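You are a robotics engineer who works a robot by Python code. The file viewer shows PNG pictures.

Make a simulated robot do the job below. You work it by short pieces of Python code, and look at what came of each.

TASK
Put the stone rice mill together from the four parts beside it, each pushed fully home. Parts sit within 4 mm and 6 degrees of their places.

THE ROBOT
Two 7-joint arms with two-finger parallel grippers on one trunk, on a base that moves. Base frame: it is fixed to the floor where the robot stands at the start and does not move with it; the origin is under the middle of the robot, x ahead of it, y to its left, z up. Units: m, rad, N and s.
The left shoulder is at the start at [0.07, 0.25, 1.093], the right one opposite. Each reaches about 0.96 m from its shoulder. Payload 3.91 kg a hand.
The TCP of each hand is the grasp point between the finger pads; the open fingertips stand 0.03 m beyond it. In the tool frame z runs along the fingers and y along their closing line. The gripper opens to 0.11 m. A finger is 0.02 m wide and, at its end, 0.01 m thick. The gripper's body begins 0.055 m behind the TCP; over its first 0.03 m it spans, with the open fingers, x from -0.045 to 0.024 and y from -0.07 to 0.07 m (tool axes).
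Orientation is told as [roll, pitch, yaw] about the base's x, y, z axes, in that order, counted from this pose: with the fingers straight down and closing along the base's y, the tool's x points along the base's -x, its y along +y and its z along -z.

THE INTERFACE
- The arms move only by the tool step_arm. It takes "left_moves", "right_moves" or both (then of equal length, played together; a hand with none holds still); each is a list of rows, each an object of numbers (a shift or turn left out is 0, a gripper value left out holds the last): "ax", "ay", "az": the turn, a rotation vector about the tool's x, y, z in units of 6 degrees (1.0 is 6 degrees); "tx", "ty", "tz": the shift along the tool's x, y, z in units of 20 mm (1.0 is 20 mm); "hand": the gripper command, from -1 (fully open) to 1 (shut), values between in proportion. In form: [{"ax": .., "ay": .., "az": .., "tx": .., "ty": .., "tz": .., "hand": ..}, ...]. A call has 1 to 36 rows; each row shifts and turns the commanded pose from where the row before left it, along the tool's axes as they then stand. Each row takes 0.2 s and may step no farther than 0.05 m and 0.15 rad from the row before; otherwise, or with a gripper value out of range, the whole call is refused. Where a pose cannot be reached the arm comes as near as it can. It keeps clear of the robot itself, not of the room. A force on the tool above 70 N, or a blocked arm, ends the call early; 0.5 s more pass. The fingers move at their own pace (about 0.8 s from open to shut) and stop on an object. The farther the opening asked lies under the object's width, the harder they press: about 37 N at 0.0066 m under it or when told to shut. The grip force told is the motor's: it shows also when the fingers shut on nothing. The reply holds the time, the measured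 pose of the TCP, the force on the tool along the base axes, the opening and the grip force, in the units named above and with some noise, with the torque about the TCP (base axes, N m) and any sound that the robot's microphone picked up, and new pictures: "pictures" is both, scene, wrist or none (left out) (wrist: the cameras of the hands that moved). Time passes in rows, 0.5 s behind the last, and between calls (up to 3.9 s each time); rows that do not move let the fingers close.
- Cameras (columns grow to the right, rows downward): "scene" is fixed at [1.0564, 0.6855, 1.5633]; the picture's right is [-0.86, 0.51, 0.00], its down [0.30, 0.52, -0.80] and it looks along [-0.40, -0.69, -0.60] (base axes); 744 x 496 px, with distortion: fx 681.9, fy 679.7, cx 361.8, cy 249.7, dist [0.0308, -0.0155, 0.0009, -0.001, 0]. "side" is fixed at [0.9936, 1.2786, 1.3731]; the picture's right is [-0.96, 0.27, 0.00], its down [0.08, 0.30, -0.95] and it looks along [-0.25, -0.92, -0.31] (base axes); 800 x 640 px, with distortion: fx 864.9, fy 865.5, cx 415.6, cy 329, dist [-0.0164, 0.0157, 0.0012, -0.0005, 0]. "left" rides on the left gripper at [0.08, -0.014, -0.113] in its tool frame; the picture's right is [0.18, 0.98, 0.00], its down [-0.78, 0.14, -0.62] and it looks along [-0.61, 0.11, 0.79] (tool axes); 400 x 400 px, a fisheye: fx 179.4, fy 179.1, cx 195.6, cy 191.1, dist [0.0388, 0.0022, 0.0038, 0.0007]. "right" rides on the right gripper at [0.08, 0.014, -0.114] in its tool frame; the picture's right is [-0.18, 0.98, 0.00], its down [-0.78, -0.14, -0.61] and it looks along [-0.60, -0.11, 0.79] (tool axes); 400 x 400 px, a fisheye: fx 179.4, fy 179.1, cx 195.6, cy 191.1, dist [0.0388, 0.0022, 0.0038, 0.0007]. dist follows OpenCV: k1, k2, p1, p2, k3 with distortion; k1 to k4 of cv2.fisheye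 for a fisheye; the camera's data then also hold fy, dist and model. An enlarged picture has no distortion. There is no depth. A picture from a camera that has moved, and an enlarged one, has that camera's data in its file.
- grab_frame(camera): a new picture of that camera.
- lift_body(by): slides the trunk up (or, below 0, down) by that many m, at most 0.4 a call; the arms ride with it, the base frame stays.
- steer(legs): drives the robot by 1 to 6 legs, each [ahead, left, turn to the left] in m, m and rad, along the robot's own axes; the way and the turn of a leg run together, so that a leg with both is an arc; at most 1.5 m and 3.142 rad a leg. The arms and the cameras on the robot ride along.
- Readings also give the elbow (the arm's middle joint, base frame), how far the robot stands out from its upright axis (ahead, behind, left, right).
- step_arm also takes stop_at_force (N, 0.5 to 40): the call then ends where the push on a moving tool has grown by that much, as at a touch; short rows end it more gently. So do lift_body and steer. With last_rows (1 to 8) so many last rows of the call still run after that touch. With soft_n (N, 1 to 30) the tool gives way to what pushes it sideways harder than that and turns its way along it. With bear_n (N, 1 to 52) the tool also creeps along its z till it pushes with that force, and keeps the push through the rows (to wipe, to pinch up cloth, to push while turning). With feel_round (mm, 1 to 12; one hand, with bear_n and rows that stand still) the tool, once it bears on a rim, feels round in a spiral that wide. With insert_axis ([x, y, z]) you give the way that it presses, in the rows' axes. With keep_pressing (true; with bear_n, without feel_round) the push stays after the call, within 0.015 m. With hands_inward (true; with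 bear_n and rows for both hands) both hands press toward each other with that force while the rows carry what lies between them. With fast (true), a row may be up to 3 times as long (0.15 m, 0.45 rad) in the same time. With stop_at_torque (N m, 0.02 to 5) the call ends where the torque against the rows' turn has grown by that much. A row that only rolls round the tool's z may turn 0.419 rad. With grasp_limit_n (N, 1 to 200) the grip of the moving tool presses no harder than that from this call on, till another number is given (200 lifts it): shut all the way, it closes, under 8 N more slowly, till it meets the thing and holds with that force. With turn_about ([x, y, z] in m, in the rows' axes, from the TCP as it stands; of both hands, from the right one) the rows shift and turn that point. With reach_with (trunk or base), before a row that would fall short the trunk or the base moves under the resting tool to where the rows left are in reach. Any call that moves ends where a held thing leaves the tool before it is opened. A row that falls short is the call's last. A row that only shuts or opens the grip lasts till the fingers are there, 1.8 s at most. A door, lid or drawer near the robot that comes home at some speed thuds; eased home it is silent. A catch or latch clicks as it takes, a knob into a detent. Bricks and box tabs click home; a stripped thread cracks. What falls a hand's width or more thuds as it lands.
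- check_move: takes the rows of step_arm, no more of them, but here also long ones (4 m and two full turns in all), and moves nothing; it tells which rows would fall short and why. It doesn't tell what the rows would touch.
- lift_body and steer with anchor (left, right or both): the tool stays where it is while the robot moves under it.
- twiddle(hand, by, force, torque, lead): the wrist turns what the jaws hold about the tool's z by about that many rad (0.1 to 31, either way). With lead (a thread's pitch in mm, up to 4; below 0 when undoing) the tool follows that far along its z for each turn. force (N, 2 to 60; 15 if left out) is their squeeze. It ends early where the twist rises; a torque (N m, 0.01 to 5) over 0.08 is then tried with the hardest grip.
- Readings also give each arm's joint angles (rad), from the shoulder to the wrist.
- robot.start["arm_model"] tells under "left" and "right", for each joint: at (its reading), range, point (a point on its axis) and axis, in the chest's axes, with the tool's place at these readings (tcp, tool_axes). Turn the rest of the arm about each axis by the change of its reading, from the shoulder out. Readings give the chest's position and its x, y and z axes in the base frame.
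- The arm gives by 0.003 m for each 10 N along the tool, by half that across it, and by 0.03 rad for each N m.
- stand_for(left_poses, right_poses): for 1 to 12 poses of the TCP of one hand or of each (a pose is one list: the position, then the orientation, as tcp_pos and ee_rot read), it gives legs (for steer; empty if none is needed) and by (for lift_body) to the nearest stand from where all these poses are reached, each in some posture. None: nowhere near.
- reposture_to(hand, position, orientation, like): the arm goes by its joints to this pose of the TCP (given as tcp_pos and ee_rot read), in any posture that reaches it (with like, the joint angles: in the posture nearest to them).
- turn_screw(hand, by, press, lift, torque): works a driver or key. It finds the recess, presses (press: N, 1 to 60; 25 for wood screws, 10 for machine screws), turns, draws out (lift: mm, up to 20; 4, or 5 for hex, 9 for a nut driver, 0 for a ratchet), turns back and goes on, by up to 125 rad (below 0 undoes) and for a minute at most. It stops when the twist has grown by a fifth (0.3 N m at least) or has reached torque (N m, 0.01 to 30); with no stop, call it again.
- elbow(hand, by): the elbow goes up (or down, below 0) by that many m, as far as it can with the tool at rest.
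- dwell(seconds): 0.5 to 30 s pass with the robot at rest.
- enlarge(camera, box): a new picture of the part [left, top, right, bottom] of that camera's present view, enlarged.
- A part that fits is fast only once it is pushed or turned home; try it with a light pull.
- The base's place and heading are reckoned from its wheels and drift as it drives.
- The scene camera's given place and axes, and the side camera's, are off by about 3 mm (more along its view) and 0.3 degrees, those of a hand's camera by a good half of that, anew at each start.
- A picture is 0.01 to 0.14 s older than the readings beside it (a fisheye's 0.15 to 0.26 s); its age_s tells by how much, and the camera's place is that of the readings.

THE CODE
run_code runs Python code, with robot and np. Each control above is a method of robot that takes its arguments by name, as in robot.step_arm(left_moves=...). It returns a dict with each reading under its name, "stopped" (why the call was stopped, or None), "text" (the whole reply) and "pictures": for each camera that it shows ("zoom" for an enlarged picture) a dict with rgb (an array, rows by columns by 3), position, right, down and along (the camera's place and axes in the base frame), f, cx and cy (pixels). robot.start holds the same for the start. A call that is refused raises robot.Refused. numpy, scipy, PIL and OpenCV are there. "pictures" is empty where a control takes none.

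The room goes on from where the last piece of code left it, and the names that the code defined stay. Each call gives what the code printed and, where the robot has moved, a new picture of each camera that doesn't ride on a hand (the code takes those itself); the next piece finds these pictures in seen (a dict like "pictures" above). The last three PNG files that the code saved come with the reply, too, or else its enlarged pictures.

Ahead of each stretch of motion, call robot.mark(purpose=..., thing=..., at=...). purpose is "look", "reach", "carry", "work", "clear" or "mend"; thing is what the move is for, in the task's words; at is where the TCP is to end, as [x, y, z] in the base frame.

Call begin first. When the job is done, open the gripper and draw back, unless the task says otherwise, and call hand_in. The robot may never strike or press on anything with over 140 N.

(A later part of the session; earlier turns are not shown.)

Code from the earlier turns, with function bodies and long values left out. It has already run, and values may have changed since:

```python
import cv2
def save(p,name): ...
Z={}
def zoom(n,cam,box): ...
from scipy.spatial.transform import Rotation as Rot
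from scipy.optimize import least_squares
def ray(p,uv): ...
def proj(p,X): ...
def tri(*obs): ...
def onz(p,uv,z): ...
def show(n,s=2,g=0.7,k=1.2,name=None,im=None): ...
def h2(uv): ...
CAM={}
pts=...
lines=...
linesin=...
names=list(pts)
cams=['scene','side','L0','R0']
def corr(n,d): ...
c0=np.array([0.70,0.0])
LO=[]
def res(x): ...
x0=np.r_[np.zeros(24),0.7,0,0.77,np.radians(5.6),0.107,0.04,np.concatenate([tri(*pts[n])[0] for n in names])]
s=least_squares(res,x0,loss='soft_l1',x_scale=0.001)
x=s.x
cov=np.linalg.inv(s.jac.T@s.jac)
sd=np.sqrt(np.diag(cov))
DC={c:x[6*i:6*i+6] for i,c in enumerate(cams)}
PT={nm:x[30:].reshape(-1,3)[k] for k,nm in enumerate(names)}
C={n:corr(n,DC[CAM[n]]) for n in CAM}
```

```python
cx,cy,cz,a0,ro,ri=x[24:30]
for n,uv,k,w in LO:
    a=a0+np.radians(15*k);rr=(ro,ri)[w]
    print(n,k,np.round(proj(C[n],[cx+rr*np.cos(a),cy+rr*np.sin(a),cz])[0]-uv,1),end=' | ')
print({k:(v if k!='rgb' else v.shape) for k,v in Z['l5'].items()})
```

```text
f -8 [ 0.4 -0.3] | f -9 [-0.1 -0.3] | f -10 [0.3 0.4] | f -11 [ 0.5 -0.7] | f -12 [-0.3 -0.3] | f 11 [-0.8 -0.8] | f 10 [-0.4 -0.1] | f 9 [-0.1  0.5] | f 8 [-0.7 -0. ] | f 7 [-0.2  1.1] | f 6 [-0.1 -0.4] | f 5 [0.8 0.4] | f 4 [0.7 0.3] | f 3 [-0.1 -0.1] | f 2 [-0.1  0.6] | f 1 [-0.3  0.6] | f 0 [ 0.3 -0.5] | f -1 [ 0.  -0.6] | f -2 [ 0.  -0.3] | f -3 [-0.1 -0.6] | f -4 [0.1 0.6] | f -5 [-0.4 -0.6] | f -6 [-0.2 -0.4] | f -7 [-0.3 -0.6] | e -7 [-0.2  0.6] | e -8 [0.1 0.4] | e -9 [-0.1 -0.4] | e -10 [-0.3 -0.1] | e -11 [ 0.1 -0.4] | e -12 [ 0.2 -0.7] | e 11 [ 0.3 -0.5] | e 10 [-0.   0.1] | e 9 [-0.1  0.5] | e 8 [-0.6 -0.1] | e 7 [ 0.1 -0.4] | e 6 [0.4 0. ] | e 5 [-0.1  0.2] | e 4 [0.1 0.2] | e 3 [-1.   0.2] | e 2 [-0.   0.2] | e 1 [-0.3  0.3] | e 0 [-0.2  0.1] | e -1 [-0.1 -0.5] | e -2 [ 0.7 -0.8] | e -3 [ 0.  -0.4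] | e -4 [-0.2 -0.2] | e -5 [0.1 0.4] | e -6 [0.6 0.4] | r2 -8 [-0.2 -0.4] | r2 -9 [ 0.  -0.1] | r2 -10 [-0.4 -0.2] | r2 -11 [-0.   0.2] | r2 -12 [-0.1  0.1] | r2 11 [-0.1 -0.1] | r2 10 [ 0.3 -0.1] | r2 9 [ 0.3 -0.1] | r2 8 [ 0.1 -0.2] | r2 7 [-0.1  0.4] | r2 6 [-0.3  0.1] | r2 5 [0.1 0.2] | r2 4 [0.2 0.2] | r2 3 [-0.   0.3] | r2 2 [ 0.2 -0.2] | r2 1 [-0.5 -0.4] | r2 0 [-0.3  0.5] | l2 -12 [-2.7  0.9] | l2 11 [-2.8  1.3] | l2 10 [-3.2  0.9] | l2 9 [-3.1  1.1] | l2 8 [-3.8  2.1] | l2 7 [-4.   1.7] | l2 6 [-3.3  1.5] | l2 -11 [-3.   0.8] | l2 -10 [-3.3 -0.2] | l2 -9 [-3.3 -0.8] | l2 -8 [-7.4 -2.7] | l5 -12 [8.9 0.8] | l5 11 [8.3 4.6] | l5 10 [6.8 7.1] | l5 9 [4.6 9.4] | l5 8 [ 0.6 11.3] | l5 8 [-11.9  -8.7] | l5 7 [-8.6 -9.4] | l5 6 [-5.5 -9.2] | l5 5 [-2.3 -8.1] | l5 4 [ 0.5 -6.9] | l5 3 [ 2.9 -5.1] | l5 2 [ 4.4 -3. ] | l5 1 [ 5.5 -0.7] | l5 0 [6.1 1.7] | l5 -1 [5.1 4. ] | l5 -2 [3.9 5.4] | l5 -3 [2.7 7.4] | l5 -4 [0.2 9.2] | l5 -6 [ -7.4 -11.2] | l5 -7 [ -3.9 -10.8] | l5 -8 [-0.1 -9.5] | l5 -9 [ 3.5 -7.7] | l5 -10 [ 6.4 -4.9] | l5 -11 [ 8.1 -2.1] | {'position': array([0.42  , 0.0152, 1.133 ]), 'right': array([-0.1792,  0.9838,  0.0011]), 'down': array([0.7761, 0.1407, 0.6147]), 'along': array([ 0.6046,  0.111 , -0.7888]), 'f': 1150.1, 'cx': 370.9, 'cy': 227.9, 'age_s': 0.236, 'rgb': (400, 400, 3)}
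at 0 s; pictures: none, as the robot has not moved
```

```python
lines['l2']=lines['l2'][:-1]
linesin['f']=[(352,138),(375,136),(397,138),(418,145),(435,155),(448,167),(456,183),(458,200),(455,216),(446,232),(431,246),(412,256),(389,262),(365,264),(342,261),(321,254),(303,243),(290,230),(283,213),(281,197),(286,180),(297,166),(312,153),(330,143)]
LO=[]
for D,which in((lines,0),(linesin,1)):
  for n in D:
    for uv in D[n]:
        P=onz(C[n],uv,0.771)[:2]-c0
        LO.append((n,uv,int(round((np.degrees(np.arctan2(P[1],P[0]))-(5.6,0.0)[which])/15)),which))
def res(x):
    d={c:x[6*i:6*i+6] for i,c in enumerate(cams)}
    cx,cy,cz,a0,ro,ri=x[24:30];P=x[30:-1].reshape(-1,3)
    C={n:corr(n,d[CAM[n]]) for n in CAM}
    r=[]
    for c in cams:
        s=1 if c in('scene','side') else 0.6
        r+=list(d[c][:3]/(0.0022*s))+list(d[c][3:]/np.radians(0.22*s))
    for k,nm in enumerate(names):
        for n,uv in pts[nm]:
            sg=(1. if CAM[n] in('scene','side') else 0.6)*(2 if nm in('htop','stop','matc1') else 1)
            r+=list((proj(C[n],P[k])[0]-uv)/sg)
    for n,uv,k,w in LO:
        a=(a0,x[-1])[w]+np.radians(15*k);rr=(ro,ri)[w]
        r+=list((proj(C[n],[cx+rr*np.cos(a),cy+rr*np.sin(a),cz])[0]-uv)/0.6)
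    return np.array(r)
s=least_squares(res,np.r_[x0,0.0],loss='soft_l1',x_scale=0.001)
x=s.x;print(np.sqrt(np.mean(s.fun**2)),np.abs(s.fun).max())
cov=np.linalg.inv(s.jac.T@s.jac);sd=np.sqrt(np.diag(cov))
DC={c:x[6*i:6*i+6] for i,c in enumerate(cams)}
for c in cams: print(c,DC[c][:3]*1000,np.degrees(DC[c][3:]))
print(x[24:30],sd[24:30],x[-1])
PT={nm:x[30:-1].reshape(-1,3)[k] for k,nm in enumerate(names)}
C={n:corr(n,DC[CAM[n]]) for n in CAM}
for k,nm in enumerate(names): print(nm,PT[nm],[np.round(proj(C[n],PT[nm])[0]-uv,1) for n,uv in pts[nm]])
zoom('w1','side',[320,500,420,600]);show('w1',1)
zoom('w2','right',[130,105,230,175]);show('w2')
zoom('w3','scene',[140,400,280,496]);show('w3',1)
```

```text
0.5986869340041483 2.539295770900007
scene [-1.0193 -0.8034 -3.9278] [-0.0055  0.033   0.0222]
side [0.3042 1.3175 0.112 ] [-0.145   0.0306 -0.0551]
L0 [0.5253 0.0237 2.0098] [-0.0925  0.0485 -0.0474]
R0 [-0.269  -0.1601 -0.4818] [0.0117 0.0448 0.0494]
[0.7    0.0001 0.7711 0.0992 0.1062 0.041 ] [0.001  0.0009 0.0014 0.0011 0.0002 0.0001] -0.028247195081028163
A_lo_t [ 0.5692 -0.2666  0.8   ] [array([0.1, 0.2]), array([0., 0.]), array([-0.1,  0.1])]
A_li_t [ 0.5611 -0.2555  0.8001] [array([-0.1, -0.3]), array([0., 0.]), array([ 0.1, -0. ])]
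A_li_b [ 0.5603 -0.2546  0.7895] [array([-0.2,  0. ]), array([-0.6, -0.8]), array([ 0.4, -0.8])]
A_ri_t [ 0.5298 -0.2117  0.8002] [array([ 1.5, -0.4]), array([-0.1,  0.7]), array([-0.3,  0.4])]
A_ro_t [ 0.5215 -0.2004  0.8004] [array([-1.3, -0.8]), array([0.4, 0.2]), array([ 0.2, -0. ])]
A_ro_b [ 0.5204 -0.1991  0.7894] [array([-2.1, -0.4]), array([-0.2, -0.4]), array([ 0.6, -0.6])]
B_lo_t [ 0.5916 -0.25    0.8004] [array([-0.1, -0.1]), array([ 0., -0.])]
B_li_t [ 0.5832 -0.2389  0.8002] [array([0.6, 1. ]), array([-0.3,  0.2])]
B_ri_t [ 0.5519 -0.1959  0.8002] [array([-0.4, -0.1]), array([0.3, 0.1]), array([-0. ,  0.1])]
B_ro_t [ 0.5436 -0.1846  0.8002] [array([1.4, 0.2]), array([0.3, 0.6]), array([-0.6,  0.8])]
hhole [ 0.4963 -0.2695  0.789 ] [array([-0.3,  0.2]), array([0.6, 0.1]), array([-0.1,  0.2])]
bush [0.6995 0.0004 0.7825] [array([ 0.3, -0.4]), array([1.2, 1.5]), array([-0.3,  1.5]), array([-0.1, -0.2])]
barhole [ 0.7265 -0.3814  0.7526] [array([0.2, 0. ]), array([-0.2, -0.1]), array([ 0. , -0.1])]
htop [ 0.7201 -0.318   0.8661] [array([0.1, 0.7]), array([ 0. , -0.1]), array([-0.2,  0.1])]
stop [ 0.683  -0.385   0.8227] [array([-0.5,  0.9]), array([1.1, 0.3]), array([-0.3,  0.4])]
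matc1 [ 0.4006 -0.2663  0.7305] [array([0.3, 0.4]), array([1.6, 0.5]), array([-0.3,  0.1]), array([0. , 0.2])]
w1 (640, 800, 3) 5533.2
w2 (400, 400, 3) 646.7
w3 (500, 744, 3) 3557.8
at 0 s; pictures: w1.png, w2.png, w3.png
```

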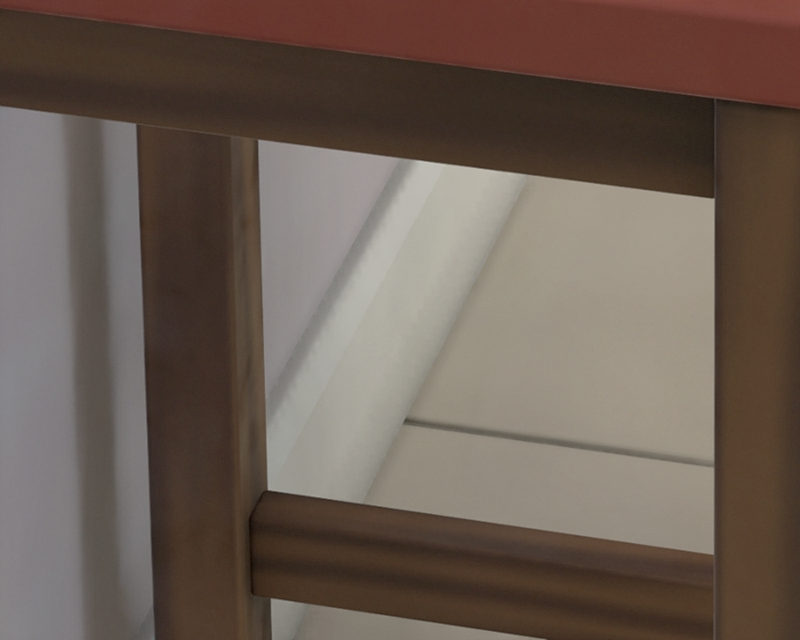

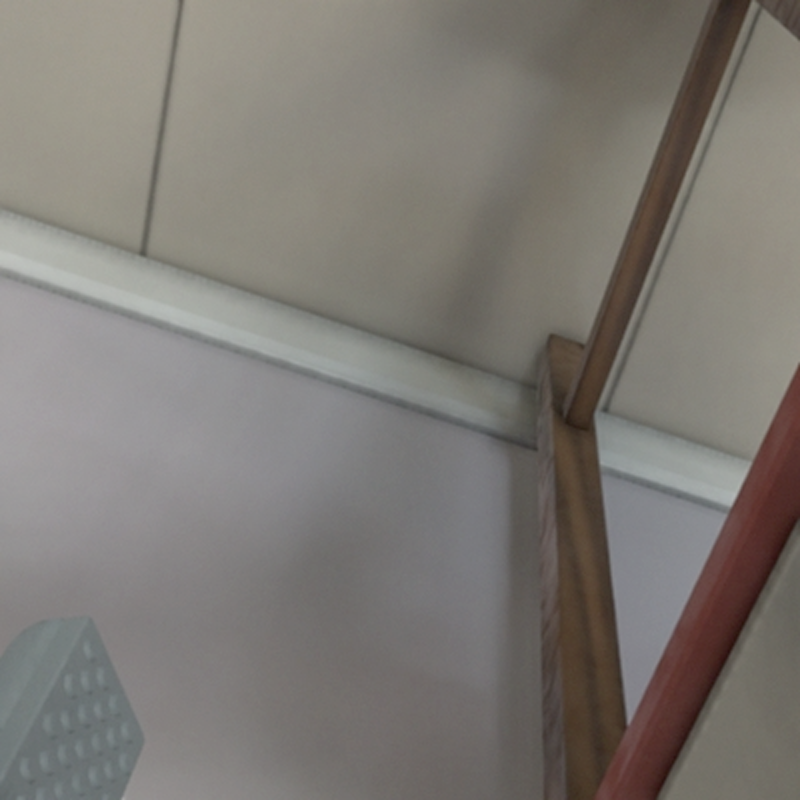

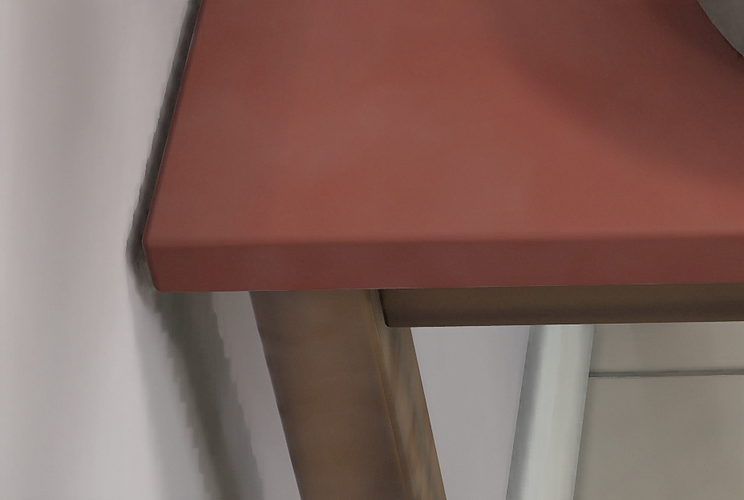

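```python
def camof(n):
    pos=Z[n]['position']
    return 'scene' if abs(pos[1]-0.6855)<1e-3 else 'side' if abs(pos[1]-1.2786)<1e-3 else 'L0' if pos[1]>-0.1 else 'R0'
for n in ['w1','w2','w3']: C[n]=corr(n,DC[camof(n)])
print('floor line',onz(C['w1'],(527,176),0),onz(C['w1'],(366,500),0),onz(C['w2'],h2((0,208)),0),onz(C['w2'],h2((750,461)),0),onz(C['w3'],(595,325),0),onz(C['w3'],(574,498),0))
obs=[('w1',(400,160)),('w1',(267,404)),('w2',h2((0,274))),('w2',h2((728,512))),('w3',(529,326)),('w3',(506,498))]
def rw(x):
    th,d,z=x;n=np.array([np.cos(th),np.sin(th),0]);t=np.array([-n[1],n[0],0]);P=n*d+[0,0,z]
    out=[]
    for nm,uv in obs:
        o,dd=ray(C[nm],uv);m=np.cross(t,dd);m/=np.linalg.norm(m);out.append((P-o)@m*1000)
    return out
sw=least_squares(rw,[-0.5,0.87,0.08]);print(np.degrees(sw.x[0]),sw.x,sw.fun)
nW=np.array([np.cos(sw.x[0]),np.sin(sw.x[0]),0]);tW=np.array([-nW[1],nW[0],0]);dW=sw.x[1]
def T(*obs): return tri(*[(C[n],uv) for n,uv in obs])
tc=T(('w3',(144,240)),('h',(29,459)));print('table corner',tc,tc[0]@nW)
print('mat corner',T(('g',(200,206)),('h',(230,277))))
for k in PT: print(k,round(dW-PT[k]@nW,4),round(PT[k]@tW,4))
# bar corners
print('bar near-left top',T(('a',(232,349)),('c',(209,451))))
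print('bar near-right top',T(('a',(296,350)),('c',(281,456))))
print('bar near-left bot',T(('a',(238,392)),('c',(212,512))))
print('bar near-right bot',T(('a',(300,392)),('c',(283,518))))
for uv in [(232,349),(296,350),(277,195),(314,195)]:
    P=onz(C['a'],uv,0.7526);print(uv,P,dW-P@nW,P@tW)
for uv in [(207,297),(555,503),(215,277),(500,422)]:
    P=onz(C['l4'],h2(uv),0.7526);print(uv,P,dW-P@nW,P@tW)
```

```text
floor line [ 0.4605 -0.935   0.    ] [ 0.5884 -0.7015  0.    ] [ 0.507  -0.8486  0.    ] [ 0.8258 -0.2755  0.    ] [ 0.7409 -0.4261  0.    ] [ 0.7894 -0.3385  0.    ]
-29.01950205163769 [-0.5065  0.8693  0.0987] [ 0.6311  0.0698 -0.6693 -0.3401  0.3534 -0.0372]
table corner (array([ 0.9851, -0.0045,  0.7194]), array([0.1105, 0.1105])) 0.8635477911778404
mat corner (array([ 0.8257, -0.2375,  0.7318]), array([0.2054, 0.2054]))
A_lo_t 0.2422 0.043
A_li_t 0.2546 0.0488
A_li_b 0.2558 0.0492
A_ri_t 0.3033 0.0719
A_ro_t 0.316 0.0777
A_ro_b 0.3176 0.0784
B_lo_t 0.2307 0.0684
B_li_t 0.2434 0.074
B_ri_t 0.2916 0.0964
B_ro_t 0.3044 0.1022
hhole 0.3045 0.0051
bush 0.2578 0.3397
barhole 0.0489 0.0189
htop 0.0853 0.0712
stop 0.0853 -0.0053
matc1 0.3897 -0.0385
bar near-left top (array([ 0.7635, -0.3462,  0.7509]), array([0.2071, 0.2071]))
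bar near-right top (array([ 0.7432, -0.3305,  0.7529]), array([0.2363, 0.2363]))
bar near-left bot (array([ 0.7638, -0.3453,  0.7305]), array([0.0898, 0.0898]))
bar near-right bot (array([ 0.7434, -0.3319,  0.7315]), array([0.0178, 0.0178]))
(232, 349) [ 0.7639 -0.3441  0.7526] 0.03430023204114385 0.06969523017799661
(296, 350) [ 0.7429 -0.3311  0.7526] 0.059052377122754685 0.07088230873147291
(277, 195) [ 0.7106 -0.4318  0.7526] 0.03835295095709357 -0.03287580541161685
(314, 195) [ 0.6975 -0.4242  0.7526] 0.053507514321380234 -0.032533915658025075
(207, 297) [ 0.6972 -0.4241  0.7526] 0.053882644032604565 -0.03260254583544199
(555, 503) [ 0.763  -0.3454  0.7526] 0.03450672784844433 0.06811265283445682
(215, 277) [ 0.6892 -0.4181  0.7526] 0.06372712515764489 -0.031302147928649916
(500, 422) [ 0.7305 -0.3516  0.7526] 0.059878765565425485 0.046935466321389695
at 0 s; pictures: none, as the robot has not moved
```

```python
from scipy.ndimage import map_coordinates, gaussian_filter
def circ(c,r,n=90,a0=0,a1=360):
    a=np.radians(np.linspace(a0,a1,n));return np.c_[c[0]+r*np.cos(a),c[1]+r*np.sin(a),np.full(n,c[2])]
def overlay(p,curves,name,s=1,g=0.7,k=1.2):
    im=p['rgb'].astype(float); im=np.clip((im/255)**g*255*k,0,255).astype(np.uint8)
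    if s!=1: im=cv2.resize(im,None,fx=s,fy=s,interpolation=cv2.INTER_CUBIC)
    im=np.ascontiguousarray(im)
    for cv in curves:
        uv=(proj(p,cv)+.5)*s-.5
        for u,v in uv:
            if 0<=u<im.shape[1]-1 and 0<=v<im.shape[0]-1: im[int(round(v)),int(round(u))]=(0,255,255)
    save(im,name+'.png')
def fitc(obs,x0,fix={}):
    # obs: list of (cam dict, uv) lying on a level circle
    free=[i for i in range(4) if i not in fix]
    def full(y):
        x=np.array(x0,float);x[free]=y
        for i in fix:x[i]=fix[i]
        return x
    def r(y):
        x=full(y);out=[]
        for p,uv in obs:
            P=onz(p,uv,x[2]);e=np.hypot(*(P[:2]-x[:2]))-x[3]
            g=[np.hypot(*(onz(p,np.add(uv,d),x[2])[:2]-x[:2]))-x[3]-e for d in((.1,0),(0,.1))]
            out.append(e/(np.hypot(*g)*10))
        return out
    s=least_squares(r,np.array(x0,float)[free],x_scale=1e-3,loss='soft_l1',f_scale=0.5);return full(s.x),np.sqrt(np.mean(s.fun**2))
def edges(p,curve,w=5,thr=1.0,sig=1.0):
    im=gaussian_filter(p['rgb'].astype(float),(sig,sig,0));uv=proj(p,curve);t=np.gradient(uv,axis=0);t/=np.linalg.norm(t,axis=1)[:,None];nn=np.c_[t[:,1],-t[:,0]]
    out=[];ss=np.arange(-w,w+.01,0.25)
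    for q,n,tt in zip(uv,nn,t):
        if not(w<q[0]<im.shape[1]-w-1 and w<q[1]<im.shape[0]-w-1): continue
        pr=0
        for o in(-1.5,0,1.5):
            P=q+o*tt+ss[:,None]*n
            pr=pr+np.stack([map_coordinates(im[...,c],[P[:,1],P[:,0]],order=1) for c in range(3)],1)/3
        g=np.linalg.norm(gaussian_filter(pr,(2,0),order=(1,0),mode='nearest'),axis=1)*4;i=g.argmax()
        if 2<i<len(ss)-3 and g[i]>thr: out.append((p,q+ss[i]*n))
    return out
def autoc(ps,x0,w=5,fix={},arcs=((0,360),),it=2):
    x=np.array(x0,float)
    for k in range(it):
        obs=[]
        for p in ps:
            for a in arcs: obs+=edges(p,circ(x[:3],x[3],max(8,int((a[1]-a[0])/6)),*a),w if k==0 else max(2.5,w/2))
        x,e=fitc(obs,x,fix)
    return x,e,len(obs)
cU=np.mean([PT[k] for k in ['A_lo_t','A_li_t','A_ri_t','A_ro_t','B_lo_t','B_li_t','B_ri_t','B_ro_t']],axis=0);print('upper centre',cU)
for k in PT:
    if k[1]=='_' or k=='hhole': print(k,np.hypot(*(PT[k]-cU)[:2]).round(4),np.degrees(np.arctan2(*(PT[k]-cU)[1::-1])).round(1))
print('hhole',autoc([C['b'],C['d'],C['l3']],[*PT['hhole'],0.0115]))
print('bush hole',autoc([C['f'],C['e'],C['l5'],C['r2']],[0.7,0,0.782,0.0085]))
print('bar hole',autoc([C['a'],C['c'],C['l4']],[*PT['barhole'],0.0058],w=3))
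cur=[circ([*cU[:2],z],r,360) for z,r in[(0.789,0.100),(0.785,0.104),(0.755,0.104),(0.751,0.100),(0.8002,0.030),(0.8002,0.0428)]]
overlay(C['b'],cur,'o1');overlay(C['d'],cur,'o2')
cur=[circ([0.7,0,z],r,360) for z,r in[(0.771,0.025),(0.774,0.025),(0.783,0.018),(0.783,0.0105),(0.781,0.0085),(0.771,0.11),(0.72,0.118)]]
overlay(C['e'],cur,'o3')
```

```text
upper centre [ 0.5565 -0.2254  0.8002]
A_lo_t 0.043 -72.8
A_li_t 0.0304 -81.2
A_li_b 0.0294 -82.5
A_ri_t 0.03 152.7
A_ro_t 0.043 144.4
A_ro_b 0.0446 143.9
B_lo_t 0.0428 -35.0
B_li_t 0.0299 -26.7
B_ri_t 0.0299 98.9
B_ro_t 0.0428 107.6
hhole 0.0746 -143.8
hhole (array([ 0.4965, -0.2694,  0.7893,  0.0112]), np.float64(0.4618686375794378), 180)
bush hole (array([0.6996, 0.0003, 0.7816, 0.0084]), np.float64(1.1907147776324714), 229)
bar hole (array([ 0.7267, -0.3812,  0.753 ,  0.0056]), np.float64(0.37679713034153806), 180)
at 0 s; pictures: o1.png, o2.png, o3.png
```

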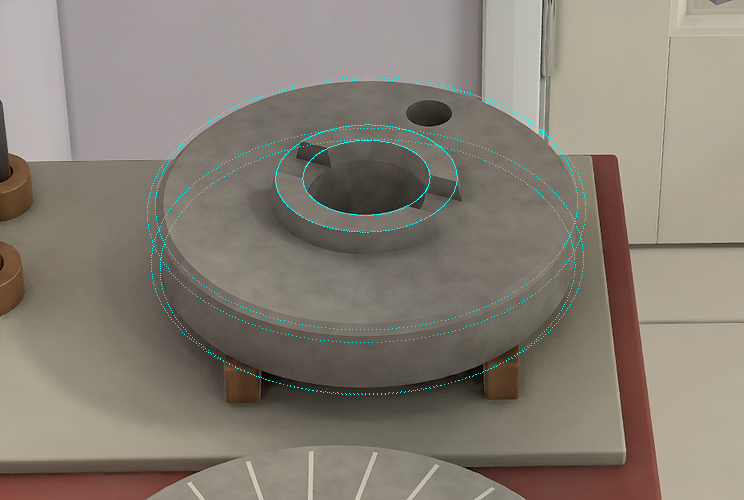

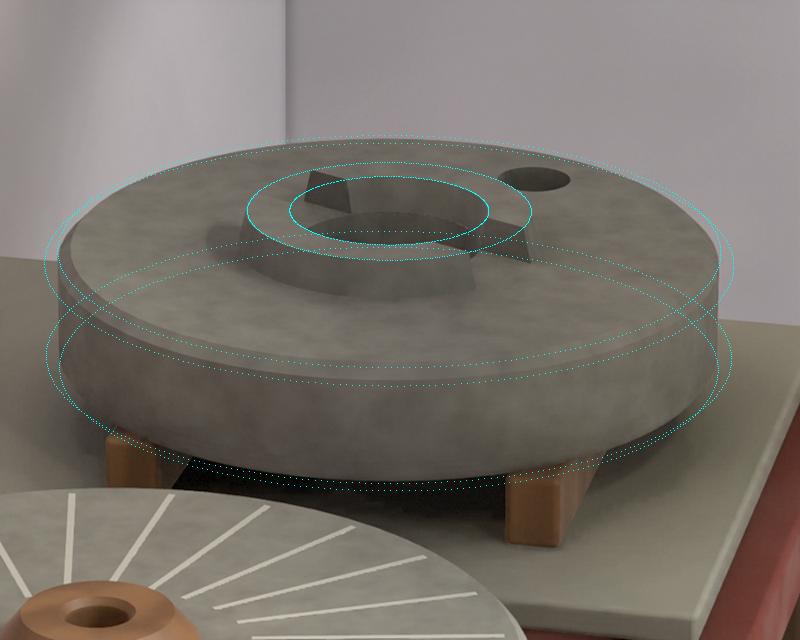

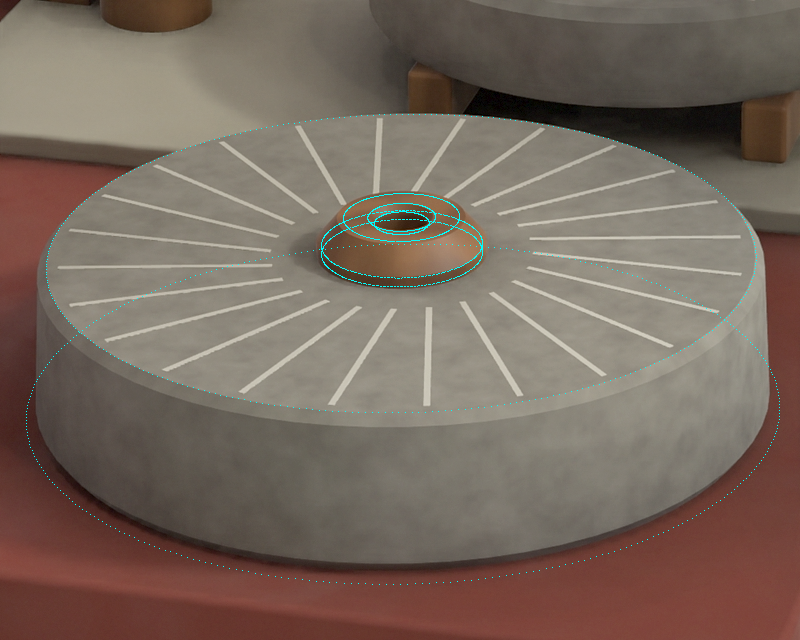

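```python
def onaxis(p,uv,xy):
    o,d=ray(p,uv);h=d[:2]/np.linalg.norm(d[:2]);s=((np.array(xy)-o[:2])@h)/np.linalg.norm(d[:2]);P=o+s*d
    return round(float(np.cross(h,P[:2]-xy)),4),round(float(P[2]),4)
S=PT['stop'][:2];H=PT['htop'][:2]
for nm,uv in [('tip',(431,173)),('thin l',(417,200)),('thin r',(448,200)),('sh l',(410,271)),('sh r',(459,270)),('lo l',(413,390)),('lo r',(462,390)),('ring r top',(493,393)),('ring r bot',(494,444))]: print('spindle',nm,onaxis(C['c'],uv,S))
for nm,uv in [('thin r',(382,100)),('sh r',(396,155)),('lo r',(405,245))]: print('spindle a',nm,onaxis(C['a'],uv,S))
for nm,uv in [('thin',(120,368)),('thin',(150,397)),('thick',(205,307)),('thick',(260,350)),('thick',(298,258)),('thick',(350,301))]: print('spindle l4',nm,onaxis(C['l4'],h2(uv),S))
for nm,uv in [('top l',(316,125)),('top r',(388,123)),('lo l',(327,472)),('lo r',(398,472)),('ring l',(295,475)),('ring r',(430,474)),('ring r bot',(431,526))]: print('handle',nm,onaxis(C['c'],uv,H))
for nm,uv in [('top l',(303,113)),('top r',(365,110)),('lo l',(336,360)),('lo r',(393,357))]: print('handle a',nm,onaxis(C['a'],uv,H))
for nm,uv in [('',(285,598)),('',(375,644)),('',(555,390)),('',(635,432))]: print('handle l4',nm,onaxis(C['l4'],h2(uv),H))
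cur=[circ([*cU[:2],z],r,240) for z,r in[(0.7893,0.0965),(0.7858,0.100),(0.7545,0.100),(0.7893,0.0285),(0.751,0.0285),(0.7893,0.045)]]
overlay(C['l3'],cur,'o1',2);overlay(C['d'],cur,'o2')
zoom('a2','scene',[205,200,285,280]);C['a2']=corr('a2',DC['scene']);show('a2',2)
```

```text
spindle tip (0.0004, 0.8236)
spindle thin l (0.0051, 0.8146)
spindle thin r (-0.0049, 0.8143)
spindle sh l (0.0079, 0.7906)
spindle sh r (-0.0078, 0.7905)
spindle lo l (0.0081, 0.7497)
spindle lo r (-0.0078, 0.7492)
spindle ring r top (-0.0178, 0.7479)
spindle ring r bot (-0.0177, 0.7302)
spindle a thin r (-0.005, 0.8164)
spindle a sh r (-0.008, 0.7898)
spindle a lo r (-0.0075, 0.7456)
spindle l4 thin (-0.0035, 0.8146)
spindle l4 thin (0.0054, 0.8161)
spindle l4 thick (-0.0069, 0.7853)
spindle l4 thick (0.0083, 0.785)
spindle l4 thick (-0.0072, 0.7537)
spindle l4 thick (0.0087, 0.7533)
handle top l (0.0107, 0.8636)
handle top r (-0.0112, 0.8635)
handle lo l (0.011, 0.7502)
handle lo r (-0.0111, 0.7493)
handle ring l (0.0209, 0.7497)
handle ring r (-0.021, 0.7483)
handle ring r bot (-0.0209, 0.7309)
handle a top l (0.0112, 0.864)
handle a top r (-0.0112, 0.8623)
handle a lo l (0.0111, 0.7494)
handle a lo r (-0.0106, 0.7474)
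handle l4  (-0.0102, 0.8604)
handle l4  (0.0108, 0.8585)
handle l4  (-0.0119, 0.7564)
handle l4  (0.0113, 0.7507)
a2 (500, 744, 3) 4255.4
at 0 s; pictures: o1.png, o2.png, a2.png
```

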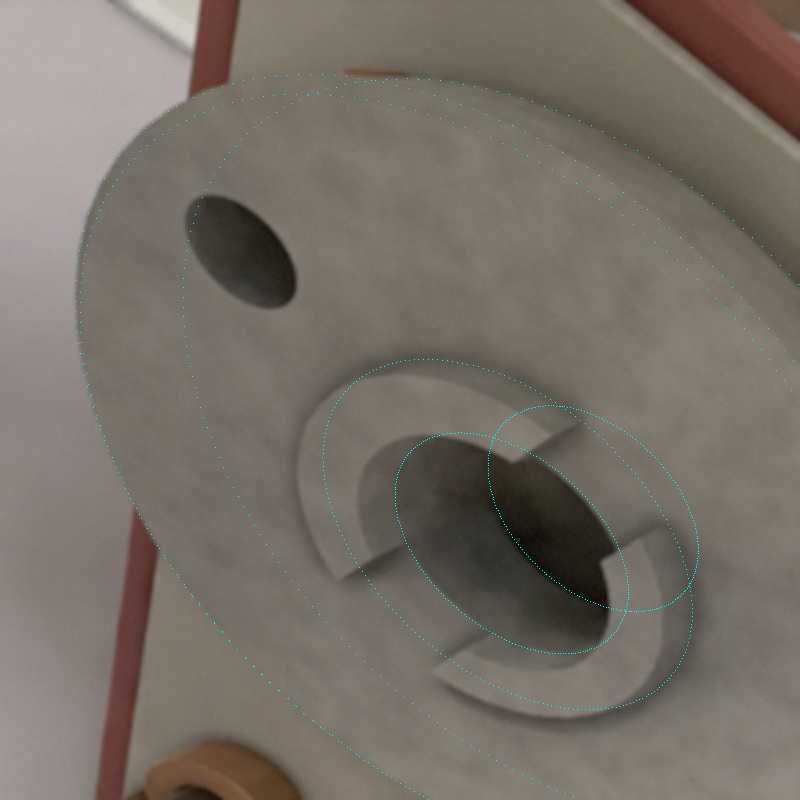

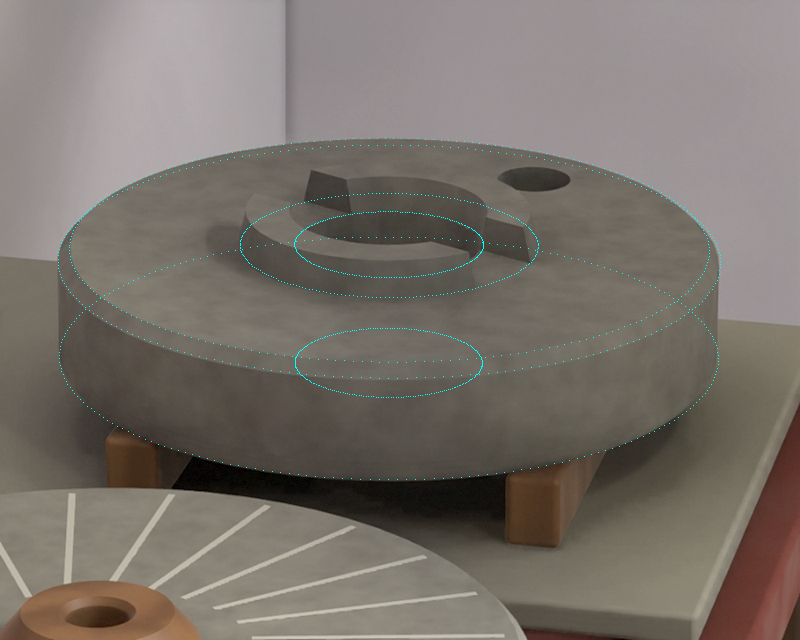

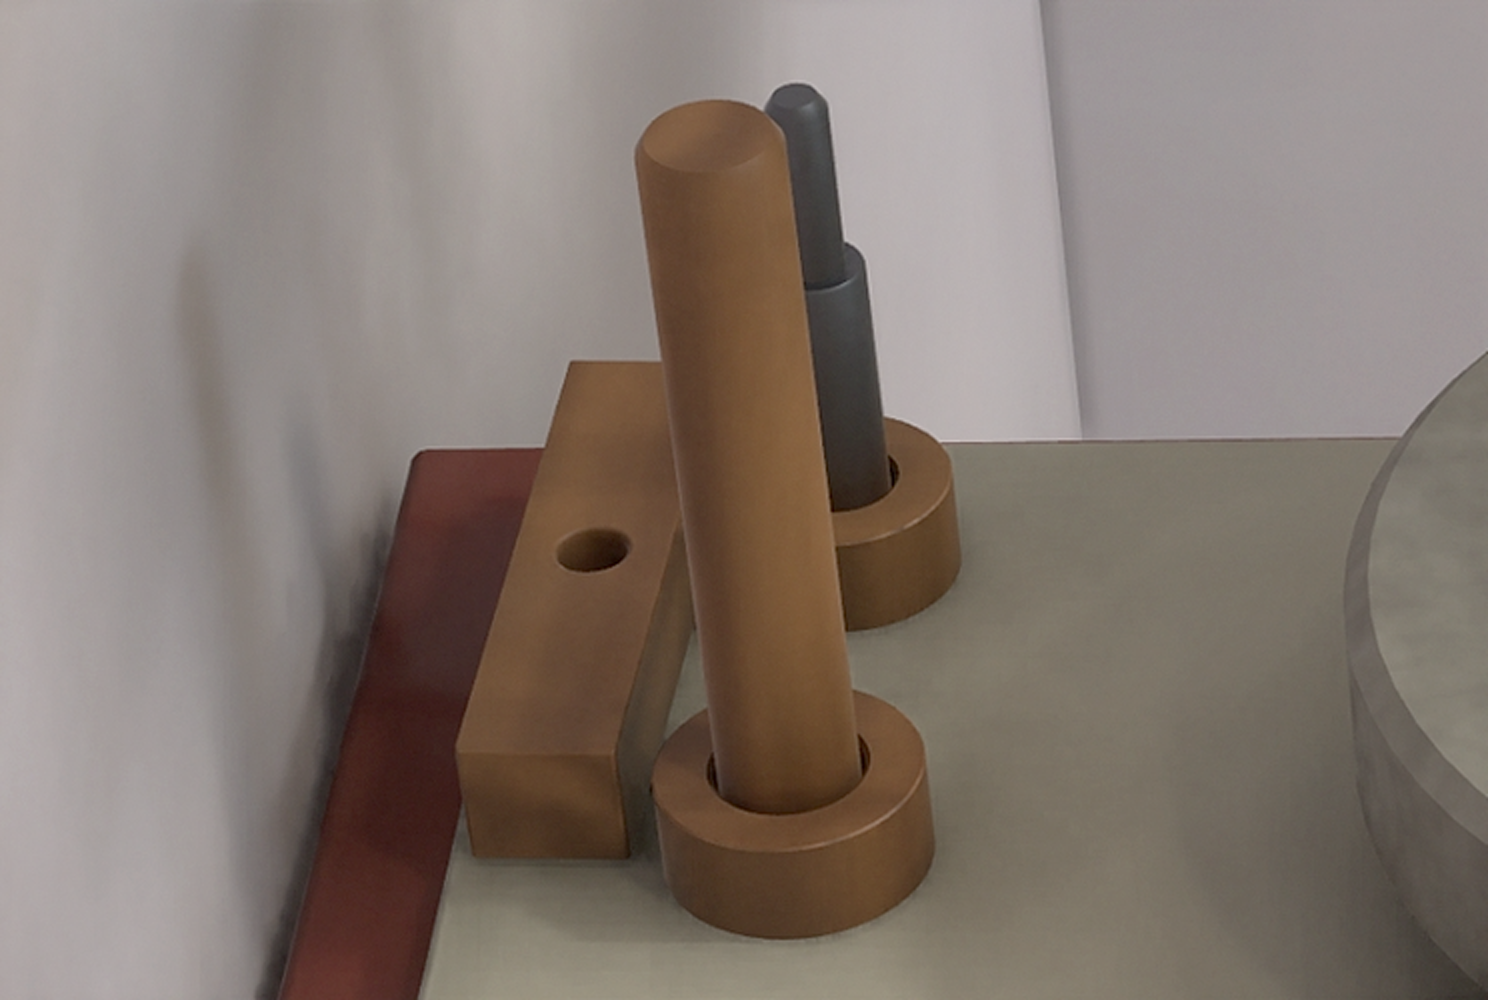

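```python
from scipy.spatial.transform import Slerp
R0=np.diag([-1.,1,-1])
def Rm(rpy): return Rot.from_euler('xyz',rpy).as_matrix()@R0
def Ry(yaw,pitch=0,roll=0): return Rm(np.radians([roll,pitch,yaw]))
def rpy(R): return Rot.from_matrix(R@R0).as_euler('xyz')
LAST=robot.start
def pose(h,r=None):
    r=r or LAST;return np.array(r[h+'_tcp_pos'],float),Rm(r[h+'_ee_rot'])
def w2h(w): return float(np.clip(1-2*w/0.11,-1,1))
def torows(p0,Rs0,P,Rs,W=None):
    rows=[];p,R=p0,Rs0
    for i,(q,Q) in enumerate(zip(P,Rs)):
        t=R.T@(q-p)/0.02;a=np.degrees(Rot.from_matrix(R.T@Q).as_rotvec())/6
        row=dict(tx=t[0],ty=t[1],tz=t[2],ax=a[0],ay=a[1],az=a[2]);row={k:float(v) for k,v in row.items()}
        if W is not None and W[i] is not None: row['hand']=w2h(W[i])
        rows.append(row);p,R=q,Q
    return rows
def curve(pts,blend=0.04):
    pts=[np.array(p,float) for p in pts];out=[pts[0]]
    bl=np.broadcast_to(blend,max(1,len(pts)-2))
    for i in range(1,len(pts)-1):
        a,b,c=pts[i-1:i+2];la,lc=np.linalg.norm(a-b),np.linalg.norm(c-b)
        A=b+(a-b)/la*min(bl[i-1],la*(0.5 if i>1 else 1));Cc=b+(c-b)/lc*min(bl[i-1],lc*(0.5 if i<len(pts)-2 else 1))
        for t in np.linspace(0,1,15): out.append((1-t)**2*A+2*t*(1-t)*b+t*t*Cc)
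    out.append(pts[-1]);out=np.array(out)
    s=np.r_[0,np.cumsum(np.linalg.norm(np.diff(out,axis=0),axis=1)+1e-9)]
    return out,s
def plan(start,pts,R1=None,n=15,blend=0.04,w=None,turn=(0,1),wat=0):
    p0,Ra=start;R1=Ra if R1 is None else R1
    out,s=curve([p0]+list(pts),blend)
    t=np.arange(1,n+1)/n;u=0.5-0.5*np.cos(np.pi*t)
    P=np.stack([np.interp(u*s[-1],s,out[:,k]) for k in range(3)],1)
    v=np.clip((u-turn[0])/(turn[1]-turn[0]),0,1)
    if turn!=(0,1): v=0.5*v+0.5*v*v*(3-2*v)
    Rs=Slerp([0,1],Rot.from_matrix([Ra,R1]))(v).as_matrix()
    W=[w if uu>=wat else None for uu in u]
    return torows(p0,Ra,P,Rs,W)
def rep(r,h):
    print('t',r['time'],'stop:',r['stopped'],'| pos',np.array(r[h+'_tcp_pos']),'rpy',np.degrees(r[h+'_ee_rot']).round(2),'F',r[h+'_contact_force'],'T',r[h+'_ft_torque'],'w',r[h+'_width'],'g',r[h+'_grasp_force'])
    known=('time','left_','right_','trunk','robot x','stands out','chest')
    ex=[l for l in r['text'].split('\n') if not l.startswith(known) or 'mean' in l]
    if ex: print('   ',' / '.join(ex))
def step(h,rows,**k):
    global LAST
    LAST=robot.step_arm(**{h+'_moves':rows},**k);rep(LAST,h);return LAST
B=np.array([0.6999,0.0002]);S=np.array([0.6829,-0.3853]);H=np.array([0.7201,-0.318])
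st=pose('right')
P=[np.r_[S,0.875],np.r_[S,0.823],np.r_[S,0.93],np.r_[B,0.93],np.r_[B,0.84]];Rs=[Ry(-30)]*3+[Ry(0)]*2
print(robot.check_move(right_moves=torows(*st,P,Rs))['text'])
Rs=[Ry(-30)]*5
print(robot.check_move(right_moves=torows(*st,P,Rs))['text'])
zoom('hl','side',[440,110,560,320]);show('hl',1)
zoom('hr','scene',[415,35,535,240]);show('hr',1)
zoom('hf','scene',[420,150,510,240]);show('hf',1)
```

```text
every row is in reach
every row is in reach
hl (640, 800, 3) 2630.4
hr (500, 744, 3) 1662.7
hf (500, 744, 3) 3779.6
at 0 s; pictures: scene, side, hl.png, hr.png, hf.png
```

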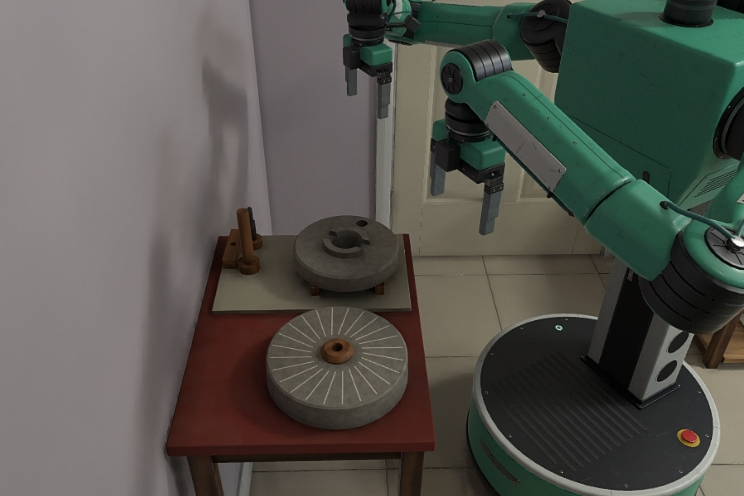

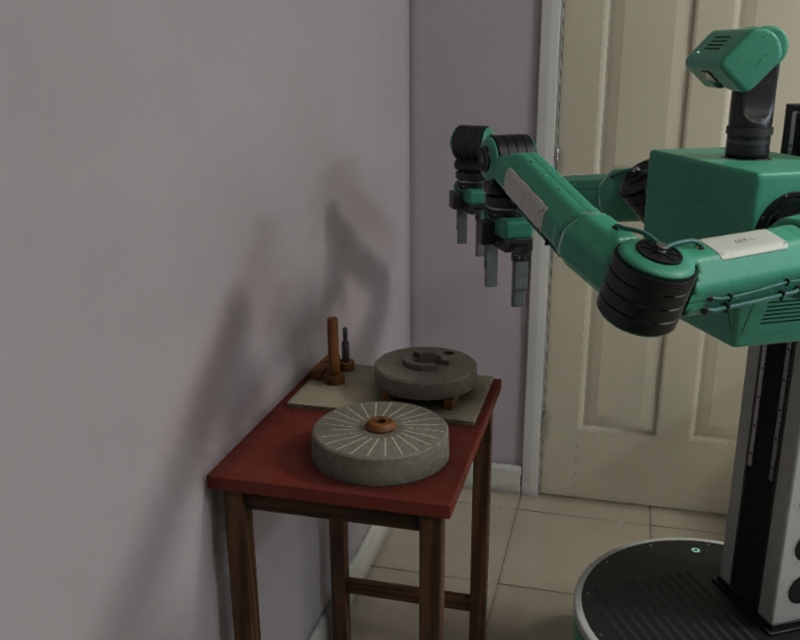

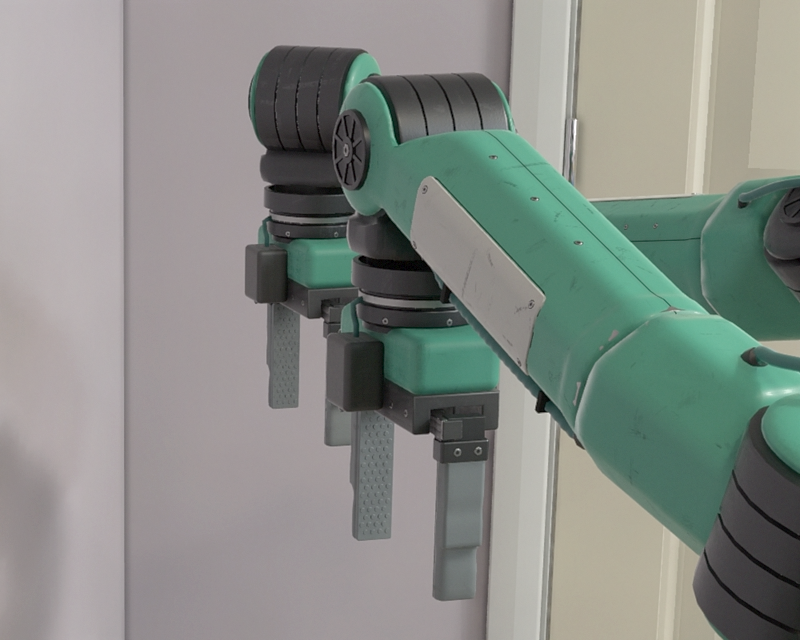

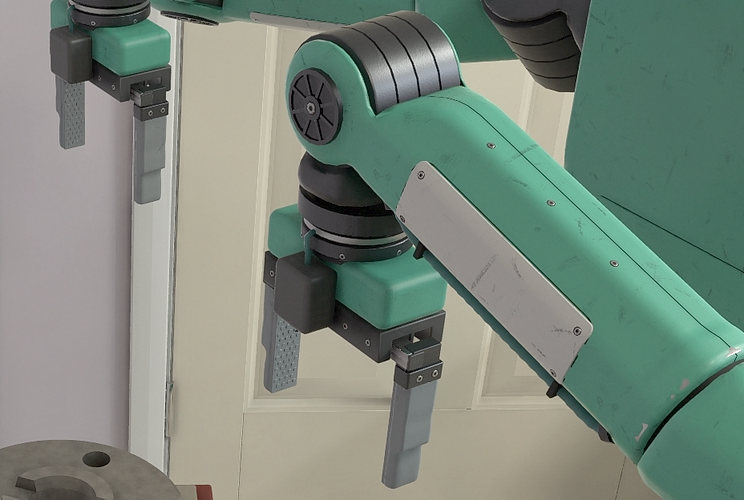

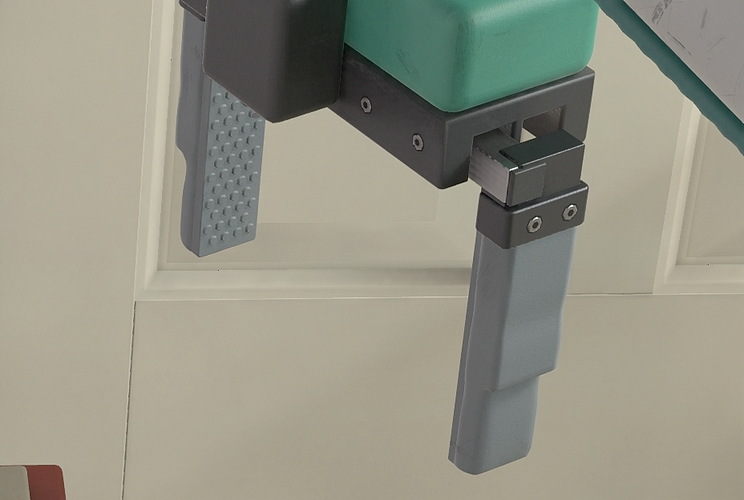

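```python
for n in ['hl','hr','hf']: C[n]=corr(n,DC[camof(n)])
for h,obs in [('left',[(('hf',(199,257)),('hl',(358,541))),(('hf',(256,239)),('hl',(391,539)))]),('right',[(('hr',(64,149)),('hl',(272,408))),(('hr',(84,145)),('hl',(298,407)))])]:
    p,R=pose(h)
    for o,sx in zip(obs,(-1,1)):
        X=p+R@[sx*0.01,-0.055,0.03]
        print(h,X,[(np.round(proj(C[n],X)[0]-uv,1)) for n,uv in o],R.T@(T(*o)[0]-p))
```

```text
left [ 0.5094 -0.0264  0.989 ] [array([1.8, 5.6]), array([0.5, 1.8])] [-0.0097 -0.0566  0.0292]
left [ 0.4894 -0.0264  0.989 ] [array([3.3, 4.1]), array([1.9, 1.1])] [ 0.0095 -0.0563  0.0294]
right [ 0.4182 -0.4566  0.9634] [array([0.2, 4.3]), array([-0.8,  4.3])] [-0.0086 -0.0577  0.0275]
right [ 0.3982 -0.4566  0.9634] [array([0.7, 3.2]), array([-0. ,  3.6])] [ 0.0104 -0.0568  0.0278]
at 0 s; pictures: none, as the robot has not moved
```

```python
robot.mark(purpose='reach',thing='spindle of the rice mill',at=[*S,0.823])
rows=plan(pose('right'),[np.r_[S,0.94],np.r_[S,0.87]],Ry(-30),n=15,blend=0.07,w=0.036,turn=(0,0.8),wat=0.1)
r=step('right',rows);print(r['text'])
def hz(n,h,X,half=30,s=2):
    p=robot.grab_frame(camera=h)['pictures'][h];u,v=proj(p,X)[0]
    zoom(n,h,[int(u-half),int(v-half),int(u+half),int(v+half)]);Z[n]['tcp']=pose(h);show(n,s);return p
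def sz(n,cam,X,half=40):
    p=robot.start['pictures'][cam];u,v=proj(p,X)[0]
    zoom(n,cam,[int(u-half),int(v-half),int(u+half),int(v+half)]);C[n]=corr(n,DC[cam]);show(n,1)
p=hz('rs1','right',np.r_[S+[0.02,0.015],0.77],55)
hz('rs2','right',np.r_[S,0.79],32)
sz('ss1','side',np.r_[S,0.83])
```

```text
t 4.1 stop: None | pos [ 0.6801 -0.3853  0.8709] rpy [ -0.06   0.11 -30.02] F [0.2, -0.2, -0.2] T [0.0, -0.02, -0.03] w 0.036 g 0.0
    right joints allow a turn about the tool's z of: [5.236, -0.873]
time: 4.1
left_tcp_pos: [0.4996, 0.0288, 1.0191]
left_ee_rot: [0.0, 0.003, -0.002]
left_contact_force: [-0.1, -0.3, -0.6]
left_ft_torque: [0.03, 0.02, 0.01]
left_width: 0.1099
left_grasp_force: 0.2
left_joint angles: [1.562, 0.374, -1.241, 1.859, -1.485, 1.887, -1.646]
left_elbow: [0.4514, 0.3772, 1.0957]
right_tcp_pos: [0.6801, -0.3853, 0.8709]
right_ee_rot: [-0.001, 0.002, -0.524]
right_contact_force: [0.2, -0.2, -0.2]
right_ft_torque: [0.0, -0.02, -0.03]
right_width: 0.036
right_grasp_force: 0.0
right_joint angles: [1.297, 0.843, -1.199, 1.372, -1.785, 1.693, -2.138]
right_elbow: [0.3422, -0.5352, 1.0234]
right joints allow a turn about the tool's z of: [5.236, -0.873]
trunk travel left (down, up): [-0.528, 0.412]
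robot x, y, heading: [0.0029, 0.0001, -0.0]
stands out: [0.733, 0.29, 0.451, 0.617]
chest position: [0.0048, -0.0019, 1.0923]
chest axes: [[1.0, 0.0, -0.0042], [0.0, 1.0, 0.0011], [0.0042, -0.0011, 1.0]]
rs1 (400, 400, 3) 553.7
rs2 (400, 400, 3) 1022.1
ss1 (640, 800, 3) 6919.4
at 4 s; pictures: scene, side, rs1.png, rs2.png, ss1.png
```

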